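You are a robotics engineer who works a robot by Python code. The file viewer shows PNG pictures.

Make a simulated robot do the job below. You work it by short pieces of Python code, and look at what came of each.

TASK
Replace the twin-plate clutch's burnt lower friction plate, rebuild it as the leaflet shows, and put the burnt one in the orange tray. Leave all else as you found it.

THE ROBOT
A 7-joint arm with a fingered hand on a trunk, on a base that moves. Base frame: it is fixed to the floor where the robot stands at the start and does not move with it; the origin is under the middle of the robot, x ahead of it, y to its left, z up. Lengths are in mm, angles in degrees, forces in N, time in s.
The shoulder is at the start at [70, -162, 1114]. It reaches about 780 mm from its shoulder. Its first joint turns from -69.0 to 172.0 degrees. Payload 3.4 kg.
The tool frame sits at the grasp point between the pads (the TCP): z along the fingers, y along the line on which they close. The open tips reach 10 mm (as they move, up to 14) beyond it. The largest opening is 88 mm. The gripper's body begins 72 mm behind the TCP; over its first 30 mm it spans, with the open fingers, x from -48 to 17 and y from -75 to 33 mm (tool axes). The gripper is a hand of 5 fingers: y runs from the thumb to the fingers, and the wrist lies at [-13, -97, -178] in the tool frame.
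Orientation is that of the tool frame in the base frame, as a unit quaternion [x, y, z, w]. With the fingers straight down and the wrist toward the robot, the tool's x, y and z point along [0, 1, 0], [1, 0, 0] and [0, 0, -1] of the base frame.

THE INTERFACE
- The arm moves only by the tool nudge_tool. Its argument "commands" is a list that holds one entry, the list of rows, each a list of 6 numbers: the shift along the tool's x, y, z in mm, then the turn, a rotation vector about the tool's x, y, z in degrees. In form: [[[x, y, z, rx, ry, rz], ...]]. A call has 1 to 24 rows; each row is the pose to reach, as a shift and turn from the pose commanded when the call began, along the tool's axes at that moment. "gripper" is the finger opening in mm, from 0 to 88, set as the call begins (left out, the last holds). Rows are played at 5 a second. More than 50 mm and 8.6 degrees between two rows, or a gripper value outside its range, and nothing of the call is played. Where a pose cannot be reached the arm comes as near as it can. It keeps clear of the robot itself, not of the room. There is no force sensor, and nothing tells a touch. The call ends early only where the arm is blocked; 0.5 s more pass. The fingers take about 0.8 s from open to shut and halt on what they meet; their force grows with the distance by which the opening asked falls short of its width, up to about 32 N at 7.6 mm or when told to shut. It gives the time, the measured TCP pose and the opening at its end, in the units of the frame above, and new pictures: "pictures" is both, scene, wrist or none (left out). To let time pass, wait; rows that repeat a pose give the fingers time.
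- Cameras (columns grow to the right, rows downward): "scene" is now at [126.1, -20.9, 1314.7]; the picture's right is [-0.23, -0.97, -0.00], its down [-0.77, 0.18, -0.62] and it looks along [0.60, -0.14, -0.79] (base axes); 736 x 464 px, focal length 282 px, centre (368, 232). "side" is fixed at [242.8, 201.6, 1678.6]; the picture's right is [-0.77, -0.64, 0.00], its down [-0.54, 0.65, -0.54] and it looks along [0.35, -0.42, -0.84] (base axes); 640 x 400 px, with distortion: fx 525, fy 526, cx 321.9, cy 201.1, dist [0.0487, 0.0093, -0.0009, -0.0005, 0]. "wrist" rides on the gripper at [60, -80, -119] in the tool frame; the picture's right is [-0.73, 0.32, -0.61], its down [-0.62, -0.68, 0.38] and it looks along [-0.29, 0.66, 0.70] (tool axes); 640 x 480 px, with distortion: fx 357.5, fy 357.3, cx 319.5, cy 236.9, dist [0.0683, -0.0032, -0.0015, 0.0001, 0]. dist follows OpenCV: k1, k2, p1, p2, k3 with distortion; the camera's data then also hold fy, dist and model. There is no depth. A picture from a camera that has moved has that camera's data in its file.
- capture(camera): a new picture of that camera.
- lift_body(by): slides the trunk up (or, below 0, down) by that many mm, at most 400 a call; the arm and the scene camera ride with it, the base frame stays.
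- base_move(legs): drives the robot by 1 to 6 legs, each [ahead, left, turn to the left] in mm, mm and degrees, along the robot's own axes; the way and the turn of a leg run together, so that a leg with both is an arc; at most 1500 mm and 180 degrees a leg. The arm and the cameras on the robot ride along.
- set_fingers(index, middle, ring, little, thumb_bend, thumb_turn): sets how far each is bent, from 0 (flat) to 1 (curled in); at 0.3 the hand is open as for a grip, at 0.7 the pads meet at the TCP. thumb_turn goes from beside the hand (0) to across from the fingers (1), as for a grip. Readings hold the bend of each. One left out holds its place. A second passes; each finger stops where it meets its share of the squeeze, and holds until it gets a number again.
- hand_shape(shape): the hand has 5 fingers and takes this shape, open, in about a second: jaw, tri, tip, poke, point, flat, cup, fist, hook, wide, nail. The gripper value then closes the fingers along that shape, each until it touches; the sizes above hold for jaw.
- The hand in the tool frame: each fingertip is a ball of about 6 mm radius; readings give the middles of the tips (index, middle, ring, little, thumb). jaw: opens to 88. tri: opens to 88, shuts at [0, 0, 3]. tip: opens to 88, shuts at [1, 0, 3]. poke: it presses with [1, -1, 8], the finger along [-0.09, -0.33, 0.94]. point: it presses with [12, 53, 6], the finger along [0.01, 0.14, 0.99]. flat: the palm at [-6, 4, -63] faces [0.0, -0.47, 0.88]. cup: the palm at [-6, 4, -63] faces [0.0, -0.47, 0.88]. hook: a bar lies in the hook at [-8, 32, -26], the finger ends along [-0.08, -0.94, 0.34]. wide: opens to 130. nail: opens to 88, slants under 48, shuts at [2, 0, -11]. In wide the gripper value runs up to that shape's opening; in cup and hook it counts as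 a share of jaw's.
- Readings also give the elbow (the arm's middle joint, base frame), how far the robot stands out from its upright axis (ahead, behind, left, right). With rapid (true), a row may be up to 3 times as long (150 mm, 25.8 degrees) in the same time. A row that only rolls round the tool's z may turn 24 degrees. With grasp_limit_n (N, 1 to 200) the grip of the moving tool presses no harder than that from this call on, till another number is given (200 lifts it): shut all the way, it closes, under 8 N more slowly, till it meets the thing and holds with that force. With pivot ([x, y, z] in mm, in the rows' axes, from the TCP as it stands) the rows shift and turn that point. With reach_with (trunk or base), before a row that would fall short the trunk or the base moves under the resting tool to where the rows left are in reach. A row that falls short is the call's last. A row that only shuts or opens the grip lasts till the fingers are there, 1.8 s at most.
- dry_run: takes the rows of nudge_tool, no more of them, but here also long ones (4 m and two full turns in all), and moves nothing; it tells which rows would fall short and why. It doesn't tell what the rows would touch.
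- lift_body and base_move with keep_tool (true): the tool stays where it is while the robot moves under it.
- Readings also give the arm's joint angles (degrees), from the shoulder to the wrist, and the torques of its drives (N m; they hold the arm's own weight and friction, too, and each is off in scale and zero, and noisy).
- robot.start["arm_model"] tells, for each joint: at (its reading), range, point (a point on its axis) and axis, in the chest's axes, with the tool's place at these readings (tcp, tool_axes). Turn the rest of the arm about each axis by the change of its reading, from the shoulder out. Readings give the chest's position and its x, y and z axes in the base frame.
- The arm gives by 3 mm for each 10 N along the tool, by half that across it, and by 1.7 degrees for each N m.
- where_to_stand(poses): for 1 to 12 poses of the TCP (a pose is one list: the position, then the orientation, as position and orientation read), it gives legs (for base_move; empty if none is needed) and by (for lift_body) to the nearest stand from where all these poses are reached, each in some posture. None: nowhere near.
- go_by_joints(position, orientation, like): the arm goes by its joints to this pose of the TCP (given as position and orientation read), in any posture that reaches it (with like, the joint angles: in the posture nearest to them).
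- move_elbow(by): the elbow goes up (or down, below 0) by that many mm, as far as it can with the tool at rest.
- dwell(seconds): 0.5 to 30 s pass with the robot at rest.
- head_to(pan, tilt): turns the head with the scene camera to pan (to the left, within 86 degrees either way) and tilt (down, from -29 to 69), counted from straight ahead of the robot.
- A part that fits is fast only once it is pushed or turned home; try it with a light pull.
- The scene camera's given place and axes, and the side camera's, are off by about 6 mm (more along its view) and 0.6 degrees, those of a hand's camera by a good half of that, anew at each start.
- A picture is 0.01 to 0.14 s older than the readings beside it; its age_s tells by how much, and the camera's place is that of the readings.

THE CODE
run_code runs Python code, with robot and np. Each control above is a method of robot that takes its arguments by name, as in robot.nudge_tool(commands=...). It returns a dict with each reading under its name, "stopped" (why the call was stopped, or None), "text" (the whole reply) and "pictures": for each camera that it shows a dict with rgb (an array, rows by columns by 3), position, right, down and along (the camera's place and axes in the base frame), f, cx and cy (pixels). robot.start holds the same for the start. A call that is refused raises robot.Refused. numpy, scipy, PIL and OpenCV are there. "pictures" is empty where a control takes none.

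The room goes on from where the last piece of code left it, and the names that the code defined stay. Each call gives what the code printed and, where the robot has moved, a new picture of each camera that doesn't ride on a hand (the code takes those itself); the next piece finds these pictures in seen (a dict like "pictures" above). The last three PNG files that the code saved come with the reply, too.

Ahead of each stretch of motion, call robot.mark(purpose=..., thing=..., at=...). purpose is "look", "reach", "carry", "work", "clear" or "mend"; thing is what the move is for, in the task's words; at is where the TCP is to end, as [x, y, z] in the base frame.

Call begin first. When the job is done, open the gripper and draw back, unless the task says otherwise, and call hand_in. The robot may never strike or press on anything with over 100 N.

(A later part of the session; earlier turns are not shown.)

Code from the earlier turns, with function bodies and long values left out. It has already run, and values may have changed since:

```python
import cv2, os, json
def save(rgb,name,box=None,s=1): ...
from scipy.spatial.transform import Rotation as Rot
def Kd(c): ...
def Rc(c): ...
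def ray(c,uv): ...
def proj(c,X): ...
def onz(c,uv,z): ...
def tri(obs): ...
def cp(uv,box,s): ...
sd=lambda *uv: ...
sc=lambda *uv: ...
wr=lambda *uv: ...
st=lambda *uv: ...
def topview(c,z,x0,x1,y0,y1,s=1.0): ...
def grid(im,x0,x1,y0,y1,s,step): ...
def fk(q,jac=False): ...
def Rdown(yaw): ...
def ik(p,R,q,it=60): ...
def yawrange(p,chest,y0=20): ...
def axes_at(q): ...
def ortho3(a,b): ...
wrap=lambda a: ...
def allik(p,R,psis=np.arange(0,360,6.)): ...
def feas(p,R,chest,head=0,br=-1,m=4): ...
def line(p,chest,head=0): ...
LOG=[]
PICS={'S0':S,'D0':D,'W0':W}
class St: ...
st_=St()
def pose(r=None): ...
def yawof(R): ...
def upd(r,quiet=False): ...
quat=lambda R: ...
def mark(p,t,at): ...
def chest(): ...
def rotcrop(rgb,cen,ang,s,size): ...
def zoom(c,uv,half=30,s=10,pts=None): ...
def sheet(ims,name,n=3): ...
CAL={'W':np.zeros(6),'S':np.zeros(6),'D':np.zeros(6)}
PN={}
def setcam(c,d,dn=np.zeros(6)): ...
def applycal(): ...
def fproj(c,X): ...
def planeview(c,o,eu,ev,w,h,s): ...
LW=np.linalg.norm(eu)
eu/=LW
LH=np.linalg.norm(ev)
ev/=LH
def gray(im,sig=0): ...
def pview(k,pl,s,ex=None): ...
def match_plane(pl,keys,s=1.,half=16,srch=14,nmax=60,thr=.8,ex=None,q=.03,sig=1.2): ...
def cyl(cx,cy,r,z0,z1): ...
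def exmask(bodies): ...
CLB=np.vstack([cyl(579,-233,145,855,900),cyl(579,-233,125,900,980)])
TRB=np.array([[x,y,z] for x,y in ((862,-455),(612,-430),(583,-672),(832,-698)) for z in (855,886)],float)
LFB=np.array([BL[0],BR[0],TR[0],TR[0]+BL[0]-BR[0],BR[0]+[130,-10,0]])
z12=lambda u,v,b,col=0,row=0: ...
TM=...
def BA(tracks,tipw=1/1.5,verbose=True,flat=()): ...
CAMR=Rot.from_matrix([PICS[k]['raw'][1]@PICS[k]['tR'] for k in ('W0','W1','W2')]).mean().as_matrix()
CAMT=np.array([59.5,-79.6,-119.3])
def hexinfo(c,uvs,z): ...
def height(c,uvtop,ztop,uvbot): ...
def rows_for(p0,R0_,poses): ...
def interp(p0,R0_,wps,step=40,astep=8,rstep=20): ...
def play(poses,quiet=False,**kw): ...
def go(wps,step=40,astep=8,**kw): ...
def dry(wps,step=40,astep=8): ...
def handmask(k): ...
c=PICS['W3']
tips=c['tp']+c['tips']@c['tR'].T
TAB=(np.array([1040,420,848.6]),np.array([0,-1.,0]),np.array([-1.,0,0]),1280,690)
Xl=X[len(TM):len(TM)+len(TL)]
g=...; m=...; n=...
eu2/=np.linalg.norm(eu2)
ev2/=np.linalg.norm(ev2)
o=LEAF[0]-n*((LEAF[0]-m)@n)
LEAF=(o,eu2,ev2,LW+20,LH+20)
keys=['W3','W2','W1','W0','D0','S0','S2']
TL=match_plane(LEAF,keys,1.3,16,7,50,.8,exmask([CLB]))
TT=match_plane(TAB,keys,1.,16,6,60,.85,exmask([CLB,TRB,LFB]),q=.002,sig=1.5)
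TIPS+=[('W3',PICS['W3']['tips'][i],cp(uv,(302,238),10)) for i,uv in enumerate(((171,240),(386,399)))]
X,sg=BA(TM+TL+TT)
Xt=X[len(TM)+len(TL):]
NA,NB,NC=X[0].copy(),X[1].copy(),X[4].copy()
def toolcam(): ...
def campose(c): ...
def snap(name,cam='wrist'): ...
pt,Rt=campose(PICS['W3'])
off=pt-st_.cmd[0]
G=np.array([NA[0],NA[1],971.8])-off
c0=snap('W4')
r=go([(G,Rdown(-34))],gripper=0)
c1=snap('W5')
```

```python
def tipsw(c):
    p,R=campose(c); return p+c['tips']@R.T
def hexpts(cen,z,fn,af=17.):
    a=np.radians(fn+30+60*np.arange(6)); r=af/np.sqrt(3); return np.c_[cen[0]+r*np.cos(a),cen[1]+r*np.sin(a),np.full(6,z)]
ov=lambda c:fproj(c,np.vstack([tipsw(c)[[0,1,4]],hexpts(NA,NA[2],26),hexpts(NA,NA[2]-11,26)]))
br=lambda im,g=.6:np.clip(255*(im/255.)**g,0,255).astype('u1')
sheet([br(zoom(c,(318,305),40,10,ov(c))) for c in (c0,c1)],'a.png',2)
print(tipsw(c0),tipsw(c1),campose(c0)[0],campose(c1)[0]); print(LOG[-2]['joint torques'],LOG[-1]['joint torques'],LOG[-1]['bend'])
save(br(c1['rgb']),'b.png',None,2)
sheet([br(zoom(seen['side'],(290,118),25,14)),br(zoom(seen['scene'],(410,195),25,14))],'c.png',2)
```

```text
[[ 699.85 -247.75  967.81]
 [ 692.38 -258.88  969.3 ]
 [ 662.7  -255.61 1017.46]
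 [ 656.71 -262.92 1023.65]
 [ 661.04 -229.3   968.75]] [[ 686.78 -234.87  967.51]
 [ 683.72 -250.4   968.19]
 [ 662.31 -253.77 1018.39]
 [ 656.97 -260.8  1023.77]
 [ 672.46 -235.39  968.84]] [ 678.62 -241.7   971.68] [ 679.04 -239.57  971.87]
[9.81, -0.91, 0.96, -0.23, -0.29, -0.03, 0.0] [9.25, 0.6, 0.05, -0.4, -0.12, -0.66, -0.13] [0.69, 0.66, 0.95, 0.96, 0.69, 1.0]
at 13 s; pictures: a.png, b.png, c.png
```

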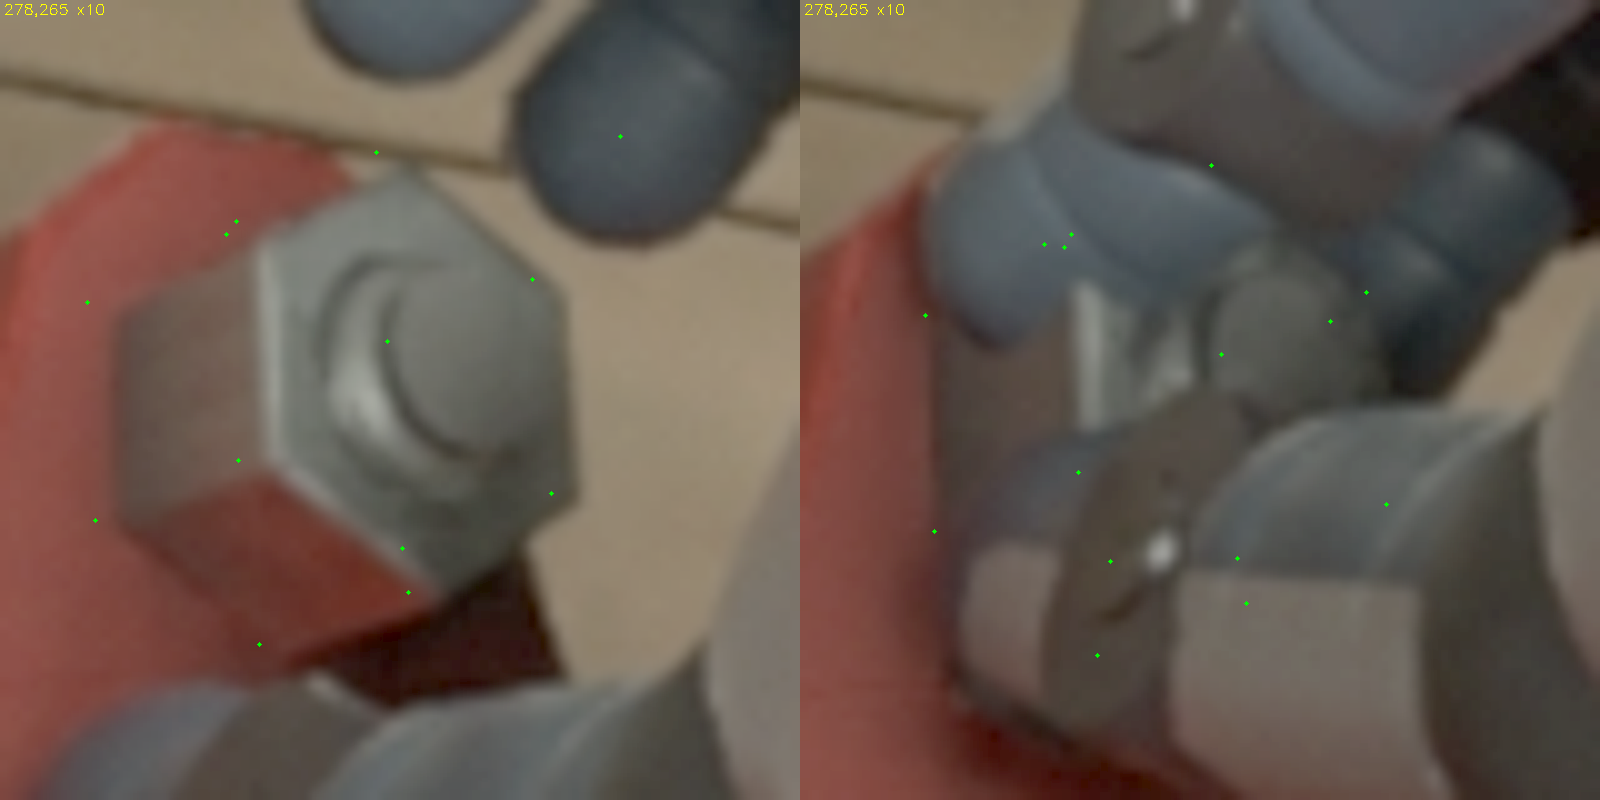

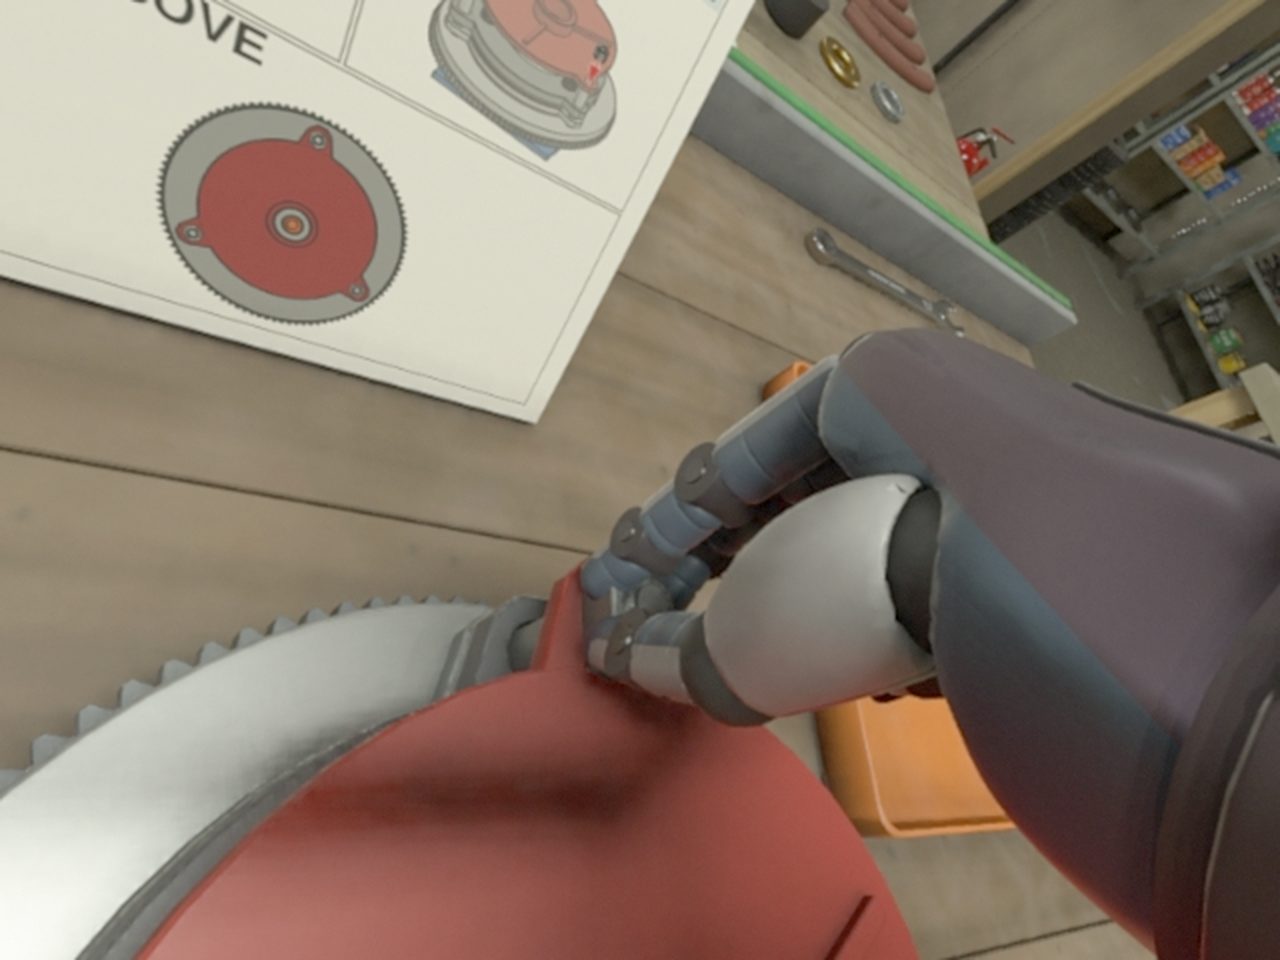

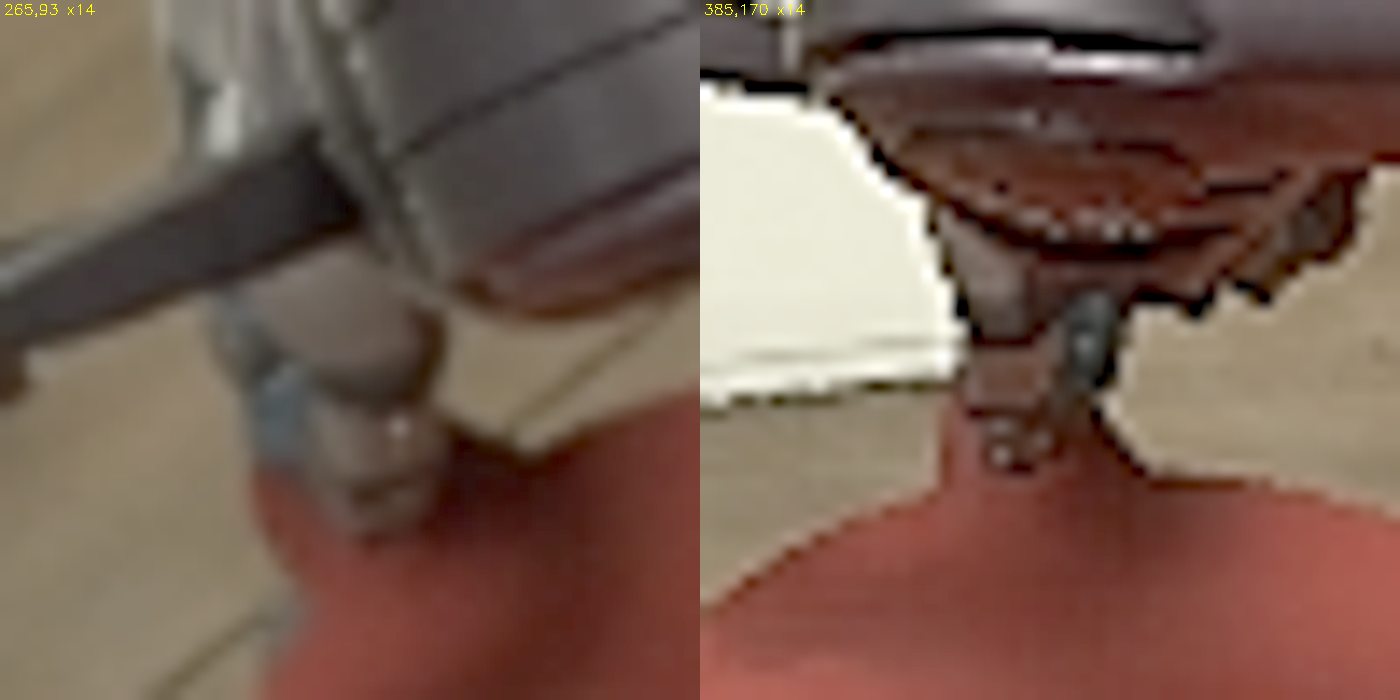

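```python
mark('mend','nut',G)
r=go([(G,Rdown(-34))],gripper=28,grasp_limit_n=6); print(r['fingertips'],r['joint torques'])
c0=snap('W6')
r=go([(G,Rdown(-34))],gripper=0); print(r['fingertips'],r['joint torques'])
c1=snap('W7')
sheet([br(zoom(c,(318,305),40,10,ov(c))) for c in (c0,c1)],'a.png',2)
```

```text
t=15.0 p [ 668.9 -230.6  971.4] yaw -33.3 z-ax [-0.26 -0.01] gap 30.2 q [88.6, 44.7, -107.4, 99.4, 48.0, -75.0, 100.0]  
   err [-10.45  10.12   0.49] [-0.01  0.26  0.72]
!! time: 15.0
position: [668.9, -230.6, 971.4]
orientation: [0.88, 0.475, -0.002, -0.001]
finger_gap: 30.2
shape: tri
bend: [0.7, 0.55, 0.95, 0.97, 0.58, 1.0]
fingertips: [[7.1, 10.5, -0.8], [-9.6, 22.7, 3.0], [-21.0, -5.8, -46.6], [-29.8, -6.3, -52.0], [-0.5, -20.6, 1.3]]
joint angles: [88.6, 44.7, -107.4, 99.4, 48.0, -75.0, 100.0]
joint torques: [13.66, 6.63, 0.71, -8.54, -3.82, -2.24, 0.07]
elbow: [421.9, -377.2, 1233.6]
joints allow a turn about the tool's z of: [60.0, -60.0]
trunk travel left (down, up): [-728.0, 212.0]
robot x, y, heading: [112.4, -20.8, 0.0]
stands out: [598.0, 261.0, 261.0, 428.0]
chest position: [108.7, -16.7, 1245.4]
chest axes: [[1.0, 0.0019, 0.0039], [-0.0019, 1.0, -0.0027], [-0.0039, 0.0027, 1.0]]
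head pan, tilt: [-13.2, 52.0]
Traceback (most recent call last):
  File "code20", line 3, in <module>
    r=go([(G,Rdown(-34))],gripper=28,grasp_limit_n=6); print(r['fingertips'],r['joint torques'])
  File "code14", line 30, in go
    def go(wps,step=40,astep=8,**kw): return play(interp(*st_.cmd,wps,step,astep),**kw)
                                             ~~~~^^^^^^^^^^^^^^^^^^^^^^^^^^^^^^^^^^^^^^
  File "code14", line 28, in play
    if r['stopped'] or np.linalg.norm(e)>6: print('!!',r['text']); raise RuntimeError('stopped/short')
                                                                   ^^^^^^^^^^^^^^^^^^^^^^^^^^^^^^^^^^^
RuntimeError: stopped/short
at 15 s; pictures: scene, side
```

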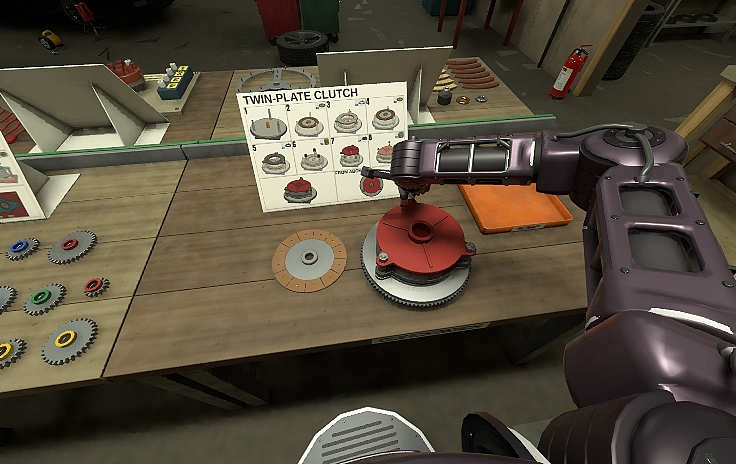

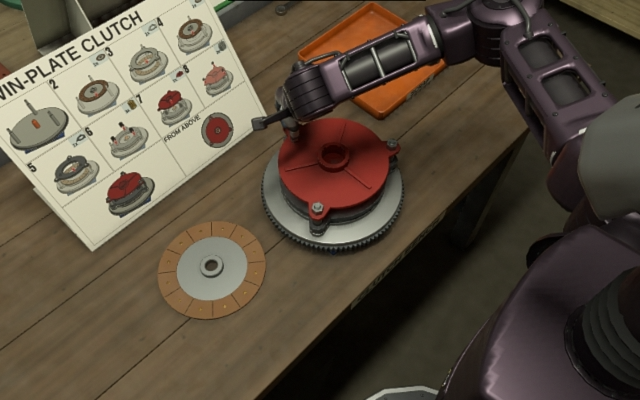

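```python
c0=snap('W6'); print(campose(c0)[0]); print(tipsw(c0))
sheet([br(zoom(c0,(322,290),60,10,ov(c0)))],'a.png',1)
```

```text
[ 668.9  -230.18  972.96]
[[ 681.58 -230.01  973.71]
 [ 682.58 -250.66  969.84]
 [ 652.73 -244.68 1019.59]
 [ 647.5  -251.78 1024.99]
 [ 651.41 -219.28  971.78]]
at 15 s; pictures: a.png
```

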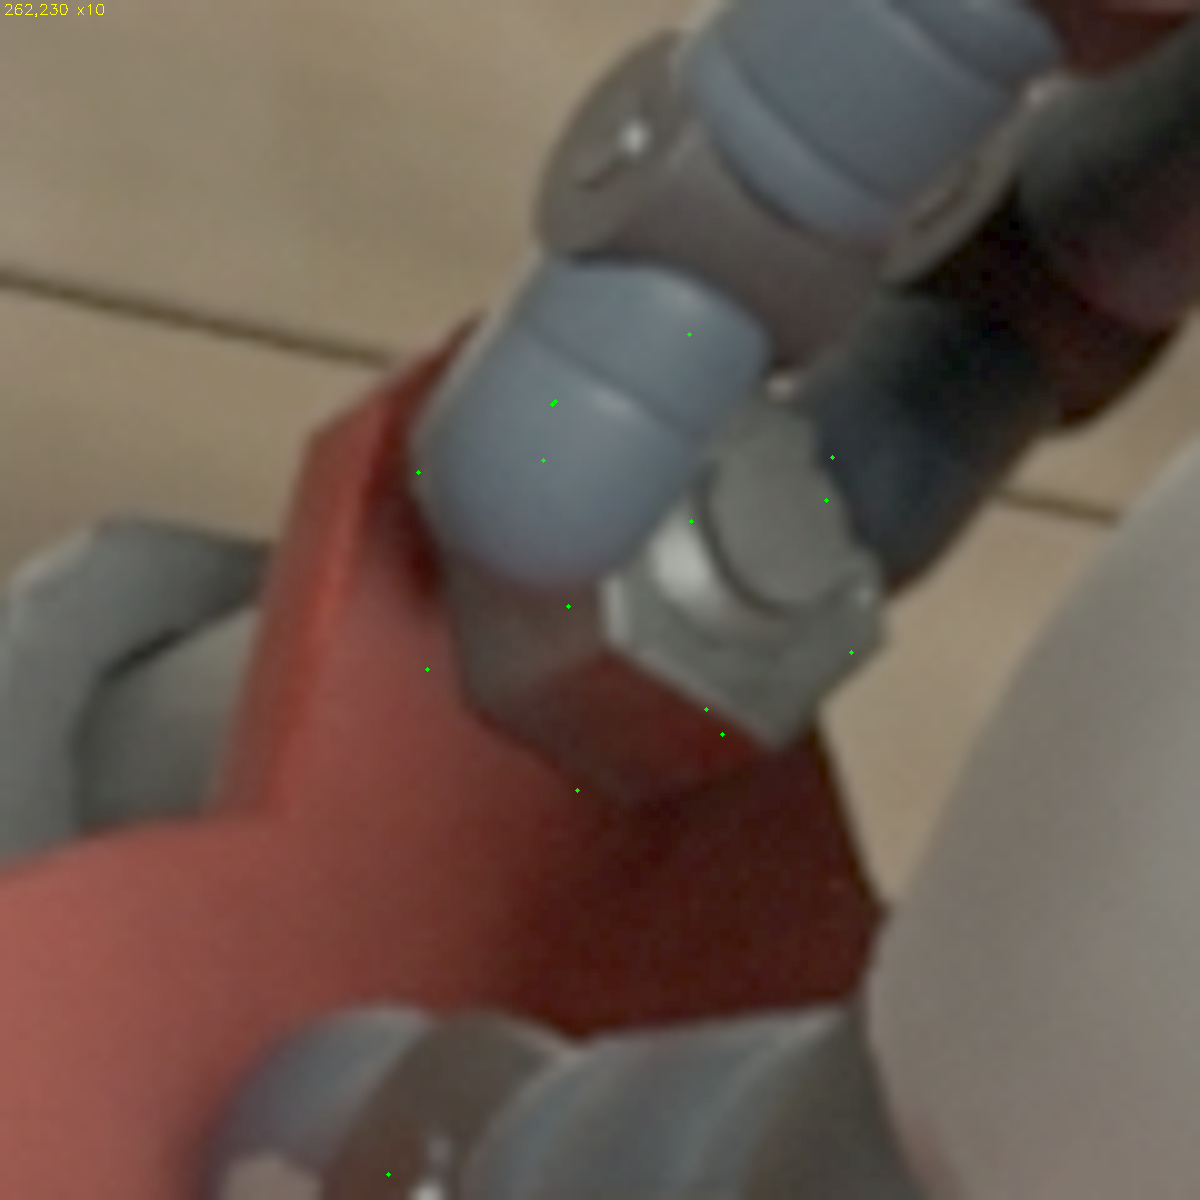

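```python
def force(r,r0,lever=None):
    q=np.array(r['joint angles']); p,R,J,_=fk(q,True); J=J*180/np.pi
    dt=np.array(r['joint torques'])-np.array(r0['joint torques'])
    F,res,_,_=np.linalg.lstsq(J[:3].T/1000,dt,rcond=None); return F,dt-J[:3].T@F/1000   # force the hand exerts
print(force(LOG[-1],LOG[-3]),force(LOG[-2],LOG[-3]))
a=PICS['D2']['rgb'];b=seen['side']['rgb']
for nm,(u,v) in dict(C=(317,210),B=(392,145),hub=(334,157),fly=(300,240)).items():
    A_=gray(a)[v-14:v+14,u-14:u+14];B_=gray(b)[v-14:v+14,u-14:u+14]; print(nm,cv2.phaseCorrelate(A_,B_,cv2.createHanningWindow((28,28),cv2.CV_32F)))
sheet([br(zoom(seen['side'],(290,122),25,14)),br(zoom(seen['scene'],(410,198),25,14))],'a.png',2)
```

```text
(array([ 16.11, -17.11,  -0.98]), array([-0.1 , -0.09,  0.16, -0.1 ,  0.04, -0.27,  0.01])) (array([-3.02, -2.57,  0.53]), array([ 0.  ,  0.05, -0.02,  0.05, -0.05,  0.09, -0.01]))
C ((-0.02983963104622589, 0.007400689229008606), 0.9785120248794555)
B ((0.31211440060169515, 0.1953435252654696), 0.808025528854794)
hub ((0.056118624905725056, -0.053027040351485866), 0.9619880927933587)
fly ((0.021093219366644433, -0.046348736409520086), 0.988206983672248)
at 15 s; pictures: a.png
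```

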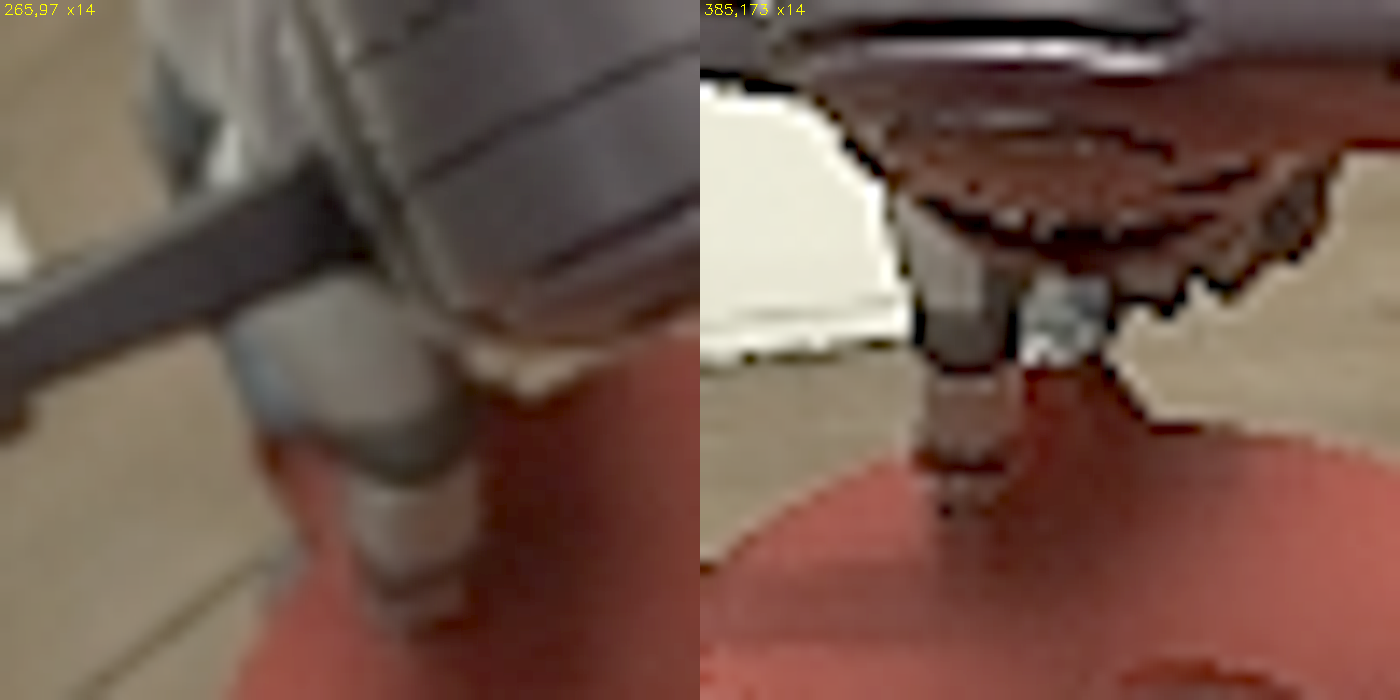

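```python
r0=LOG[-3]
mark('mend','nut',G+[-8,6,18])
r=upd(robot.set_fingers(index=0.7,middle=0.45)); print(r['fingertips'],r['bend'],force(r,r0)[0])
c0=snap('W7'); print(tipsw(c0))
sheet([br(zoom(c0,(322,290),60,8,ov(c0)))],'a.png',1)
```

```text
t=16.2 p [ 679.2 -240.4  971.8] yaw -33.9 z-ax [0. 0.] gap 19.3 q [88.8, 44.9, -107.3, 98.3, 47.8, -74.8, 99.5]  
[[7.0, 13.2, 0.8], [-9.1, 32.1, 2.6], [-21.0, -5.8, -46.6], [-31.2, -6.5, -52.0], [-0.5, -20.6, 1.3]] [0.66, 0.45, 0.95, 0.96, 0.57, 1.0] [-0.39  0.09 -0.06]
[[ 694.35 -242.79  970.7 ]
 [ 701.02 -266.7   968.9 ]
 [ 662.92 -255.39 1018.09]
 [ 656.64 -263.46 1023.49]
 [ 662.13 -230.12  970.2 ]]
at 16 s; pictures: scene, side, a.png
```

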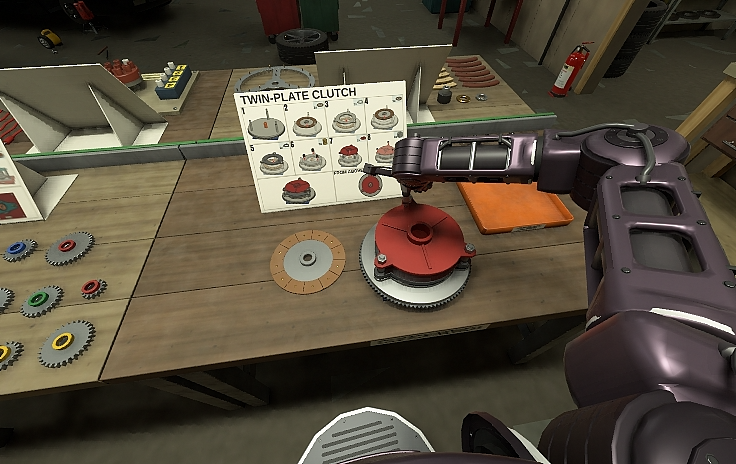

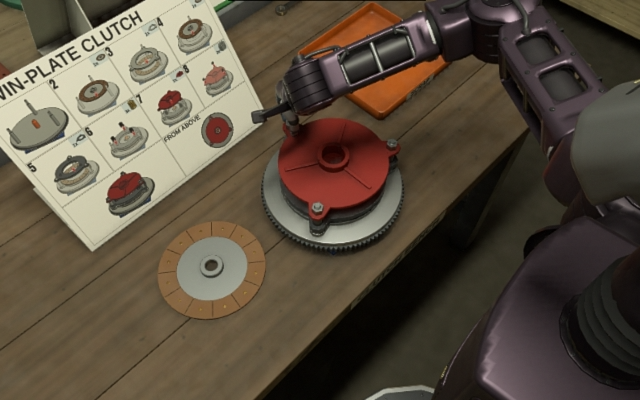

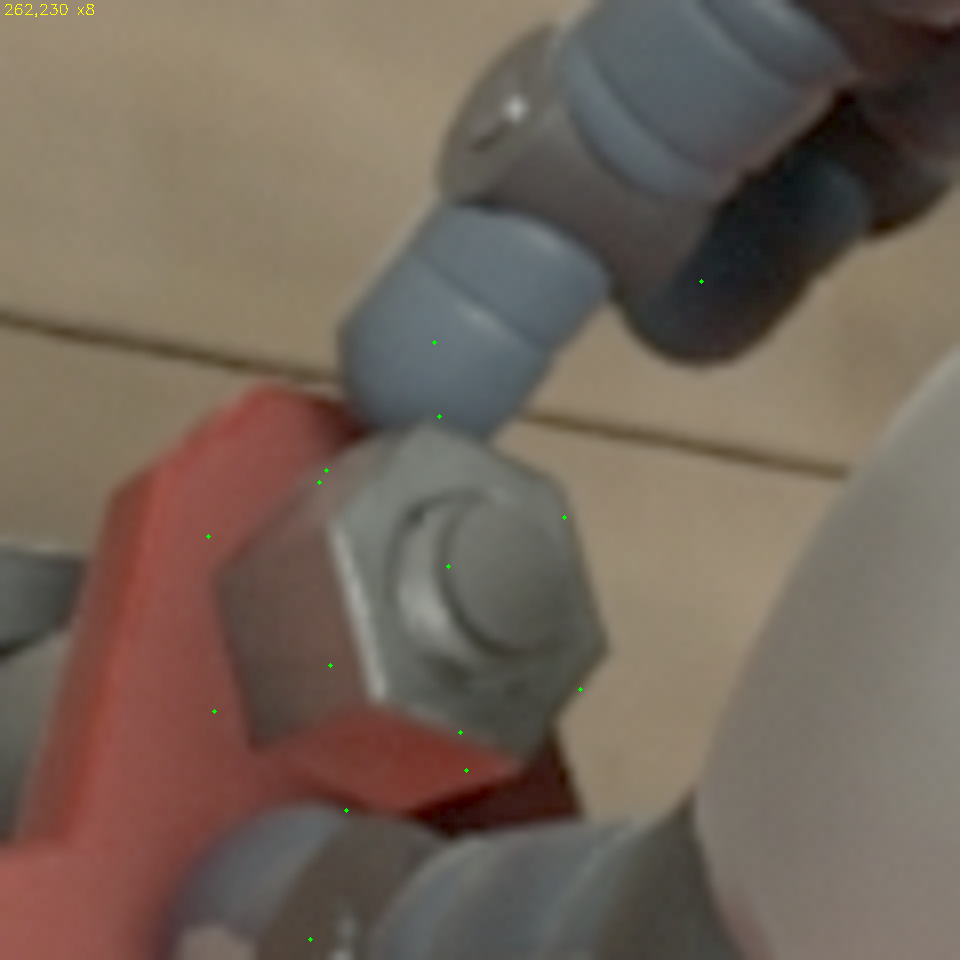

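```python
def intool(c,uv,dz):   # point seen at uv, at tool z = dz
    tc=toolcam(); return onz(tc,uv,dz)
hx=np.array([cp(p,(262,230),8) for p in ((428,422),(553,480),(610,650),(520,765),(372,700),(328,520))])
Pn=intool(c0,hx,0.3); m=Pn.mean(0); a=np.arctan2(*(Pn-m)[:,1::-1].T); print(m,np.linalg.norm(Pn-m,axis=1),np.degrees(np.angle(np.exp(6j*a).mean())/6))
r=go([(G,Rdown(-34))],gripper=26); print(r['fingertips'],force(r,r0)[0])
r=go([(G,Rdown(-34))],gripper=0,grasp_limit_n=6); print(r['fingertips'],force(r,r0)[0])
c1=snap('W8')
sheet([br(zoom(c1,(322,300),50,10,ov(c1)))],'a.png',1)
```

```text
[-0.89  1.24  0.3 ] [ 9.46  9.61 10.07  9.82  9.88  9.82] -14.121379296226866
t=17.2 p [ 679.1 -240.1  971.7] yaw -33.9 z-ax [0. 0.] gap 24.3 q [88.8, 44.9, -107.3, 98.3, 47.7, -74.8, 99.5]  
   err [-0.25  0.62  0.79] [0.   0.   0.05]
[[7.3, 16.4, 2.8], [-8.3, 17.9, 3.3], [-20.8, -5.9, -47.5], [-31.1, -6.5, -52.5], [0.6, -15.0, 1.7]] [ 0.31 -0.55  0.02]
t=18.9 p [ 678.6 -241.6  971.2] yaw -34.1 z-ax [0. 0.] gap 7.8 q [88.8, 44.9, -107.3, 98.3, 47.6, -74.9, 99.5]  
   err [-0.75 -0.88  0.29] [ 0.    0.   -0.05]
[[6.3, 5.4, 3.6], [-7.6, 7.0, 3.0], [-20.7, -5.5, -51.1], [-30.6, -5.5, -56.7], [-1.2, -12.3, 1.9]] [-1.08  3.29 -1.88]
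at 19 s; pictures: scene, side, a.png
```

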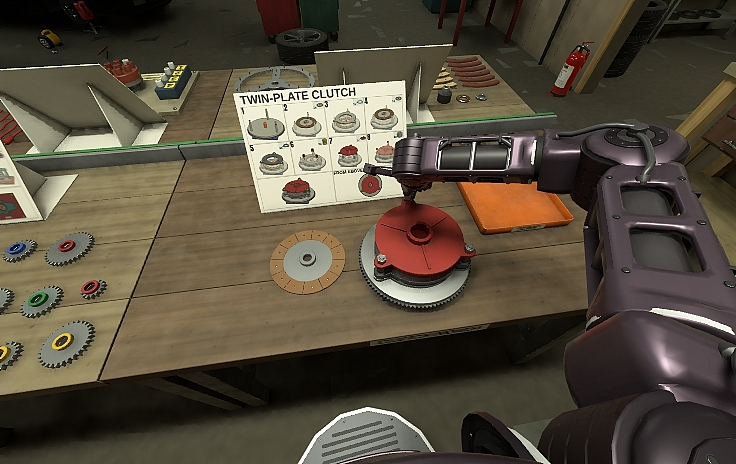

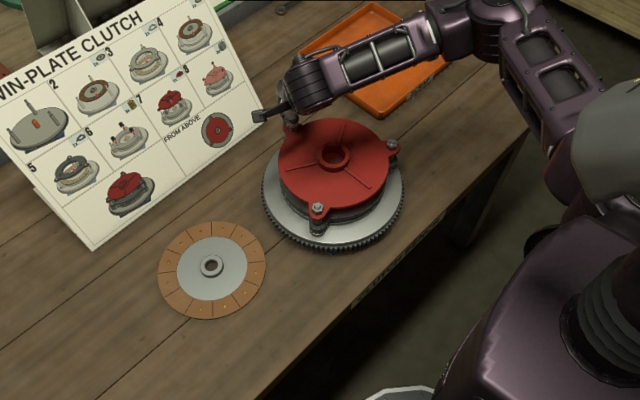

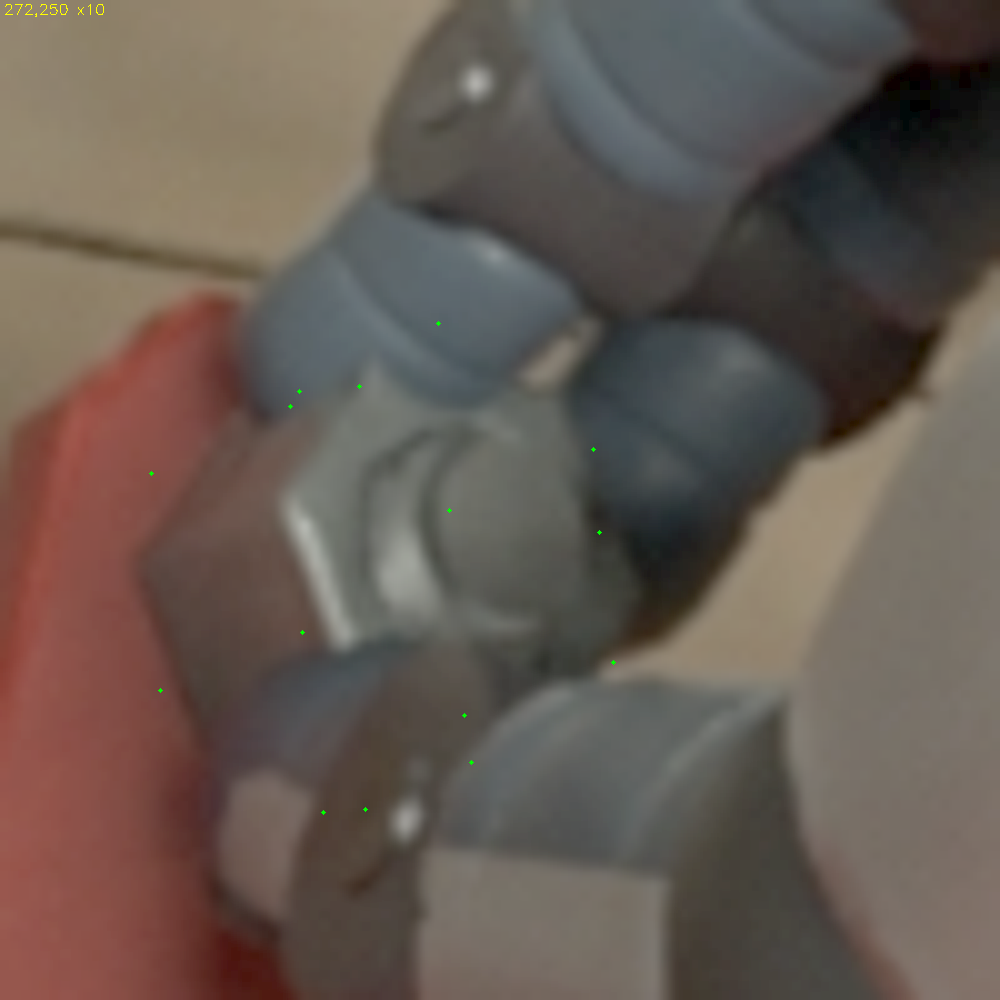

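```python
print(intool(c1,cp((461,545),(272,250),10),0.))
mark('work','nut',G+[0,0,4])
r=go([(G+[0,0,4],Rdown(-34))],step=2); print(r['fingertips'],force(r,r0)[0])
c2=snap('W9')
sheet([br(zoom(c,(315,300),50,8)) for c in (c1,c2)],'a.png',2)
```

```text
[ 0.33 -0.31  0.  ]
t=19.7 p [ 679.1 -243.2  972.7] yaw -33.9 z-ax [-0.15 -0.21] gap 5.9 q [92.4, 44.2, -111.9, 98.6, 49.5, -73.3, 101.2]  
   err [-0.25 -2.48 -2.21] [-0.21  0.15  0.05]
[[8.7, 5.3, 4.5], [-7.2, 6.2, 4.3], [-21.6, -3.9, -54.8], [-30.5, -5.1, -59.0], [-1.1, -12.2, 1.1]] [0.74 4.86 2.2 ]
at 20 s; pictures: scene, side, a.png
```

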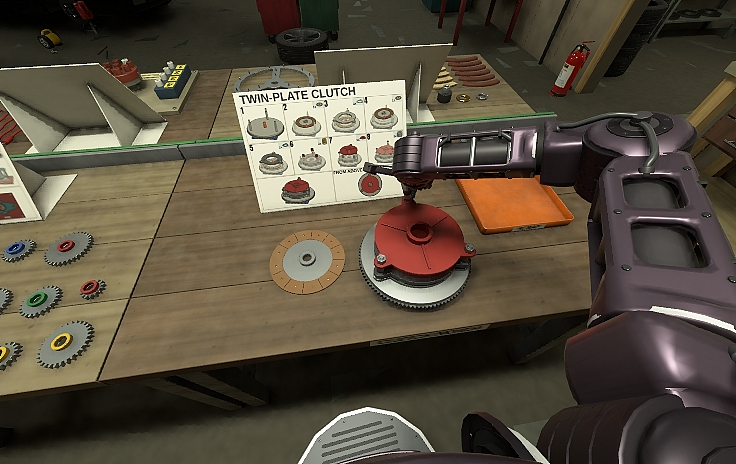

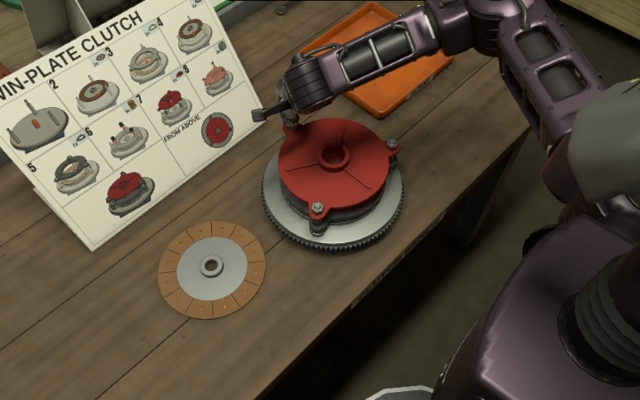

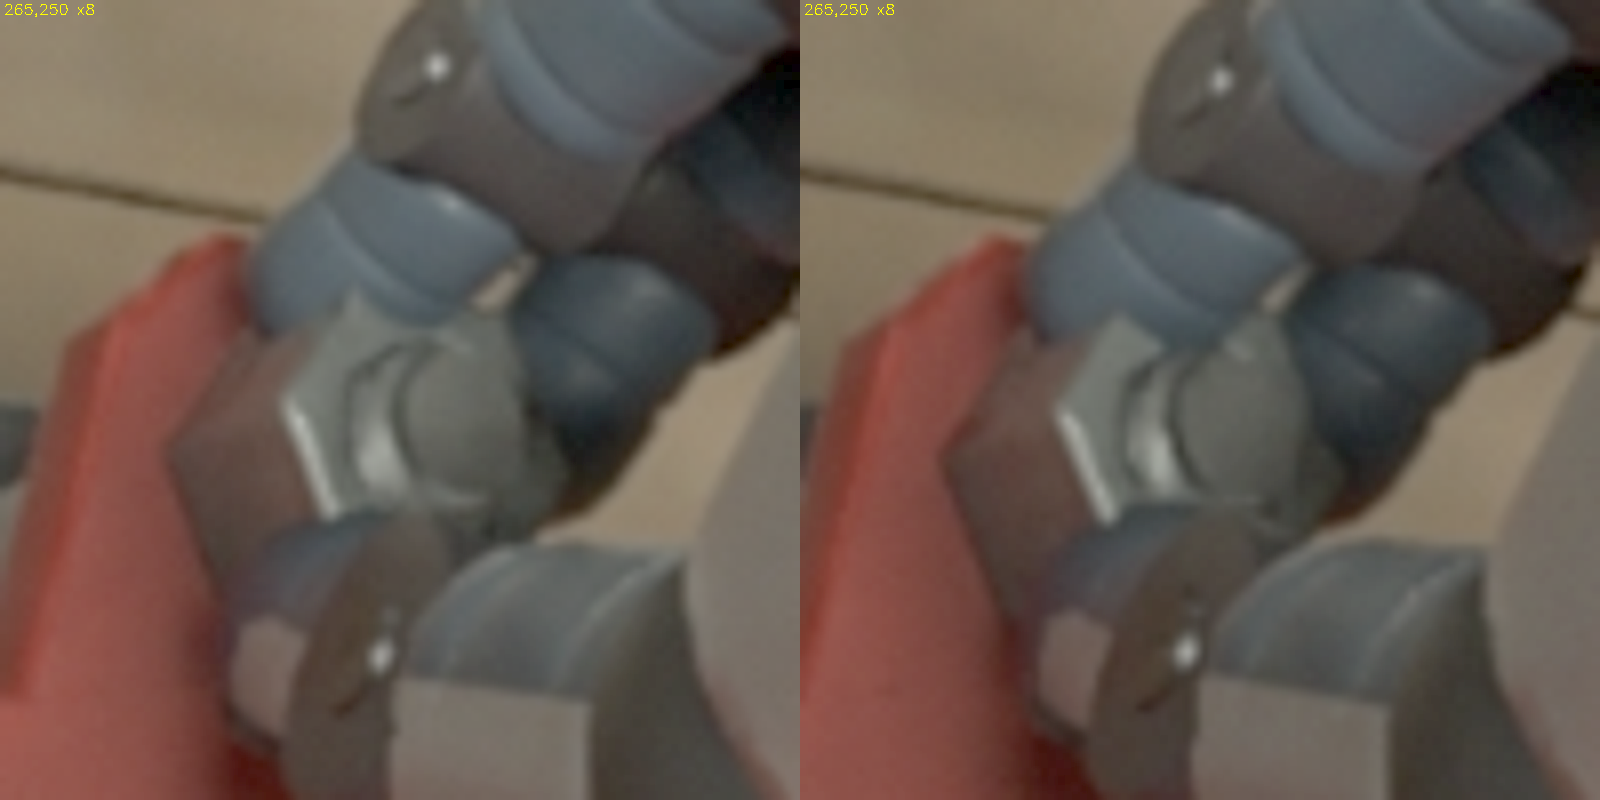

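```python
mark('mend','nut',G)
r=go([(G,Rdown(-34))],gripper=14); print(r['fingertips'],force(r,r0)[0])
c1=snap('W10')
sheet([br(zoom(c,(315,300),50,8)) for c in (c2,c1)],'a.png',2)
```

```text
t=21.2 p [ 678.6 -242.9  971.1] yaw -33.9 z-ax [-0.15  0.05] gap 14.1 q [92.0, 44.4, -111.8, 98.3, 49.4, -72.7, 101.0]  
   err [-0.75 -2.18  0.19] [0.05 0.15 0.05]
[[8.3, 13.2, 4.4], [-5.6, 13.7, 4.1], [-21.1, -3.9, -52.5], [-30.6, -5.9, -58.6], [-1.6, -12.4, 1.5]] [ 0.58 -0.9   0.3 ]
at 21 s; pictures: scene, side, a.png
```

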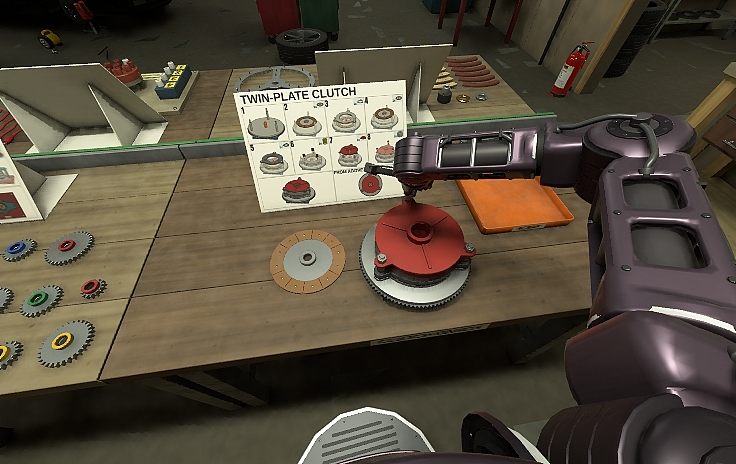

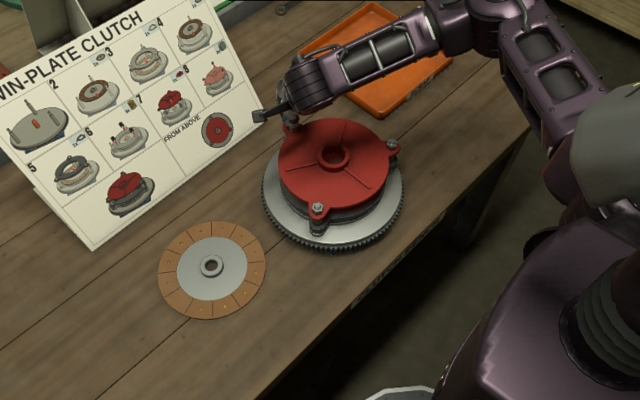

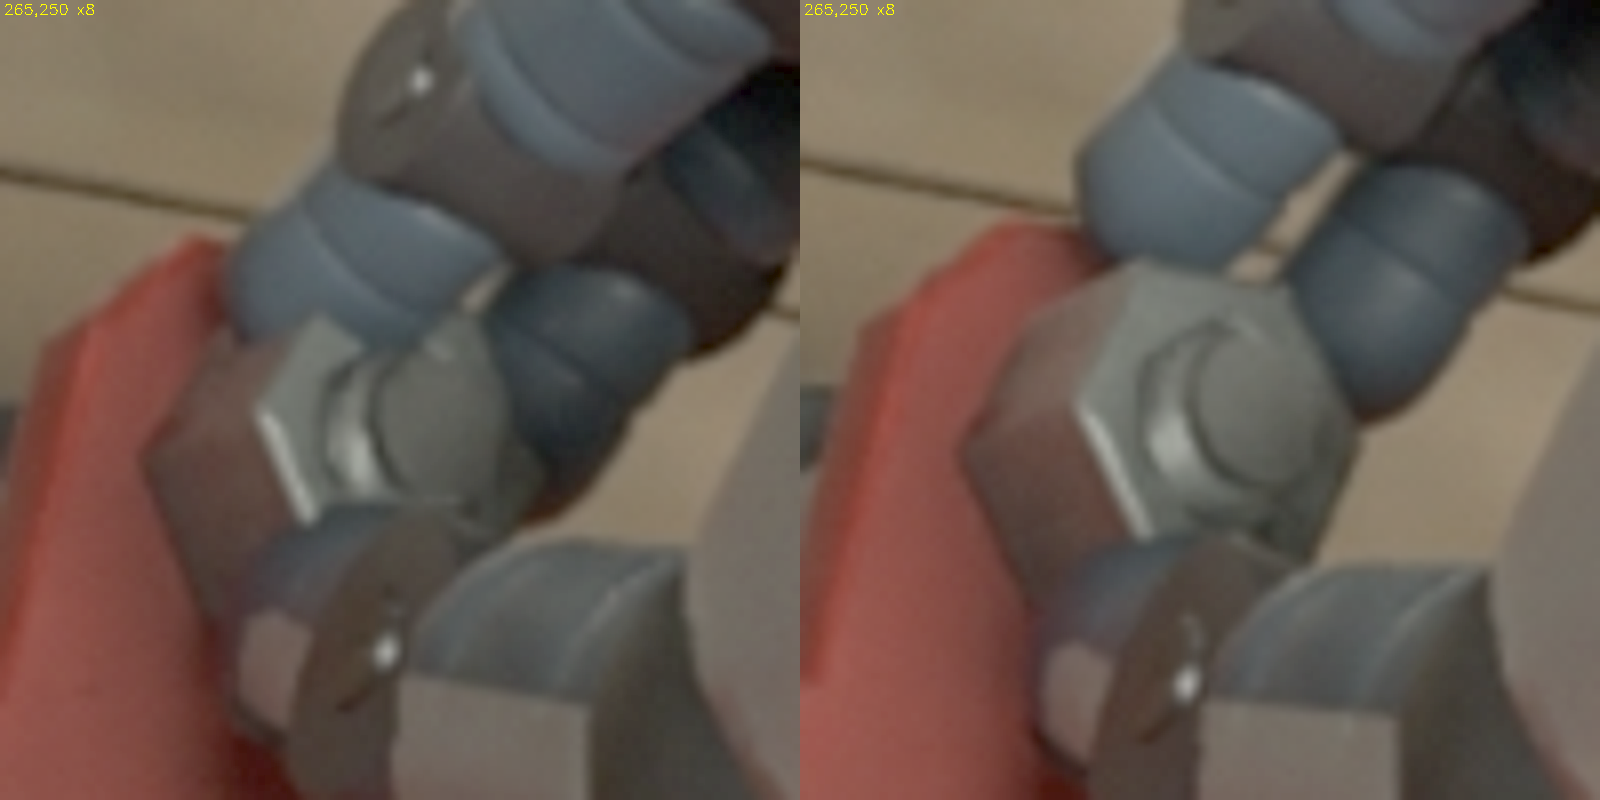

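```python
r=go([(G,Rdown(-34))],gripper=10.9); print(r['fingertips'],force(r,r0)[0]); r1=r
c1=snap('W11')
mark('work','nut',G+[0,0,6])
r=go([(G+[0,0,6],Rdown(-34))],step=3); print(r['fingertips'],force(r,r1)[0])
c2=snap('W12')
sheet([br(zoom(c,(315,300),50,8)) for c in (c1,c2)],'a.png',2)
```

```text
t=22.1 p [ 678.8 -242.5  970.6] yaw -33.9 z-ax [0. 0.] gap 14.8 q [92.0, 44.3, -111.8, 98.3, 49.3, -72.7, 101.1]  
   err [-0.55 -1.78 -0.31] [0.   0.   0.05]
[[7.5, 10.8, 2.9], [-6.5, 9.6, 2.2], [-21.3, -5.7, -51.6], [-29.7, -6.3, -57.3], [-0.7, -12.1, 1.2]] [ 1.8  -0.39  0.58]
t=23.1 p [ 678.6 -242.3  977.2] yaw -33.8 z-ax [ 0.16 -0.05] gap 12.4 q [92.7, 44.6, -111.4, 98.8, 49.8, -73.3, 100.6]  
   err [-0.75 -1.58  0.29] [-0.05 -0.15  0.21]
[[6.5, 9.7, 2.8], [-7.0, 8.6, 2.0], [-21.4, -3.4, -55.1], [-30.3, -6.1, -59.2], [-0.7, -8.7, 1.3]] [-1.48  0.77 -1.95]
at 23 s; pictures: scene, side, a.png
```

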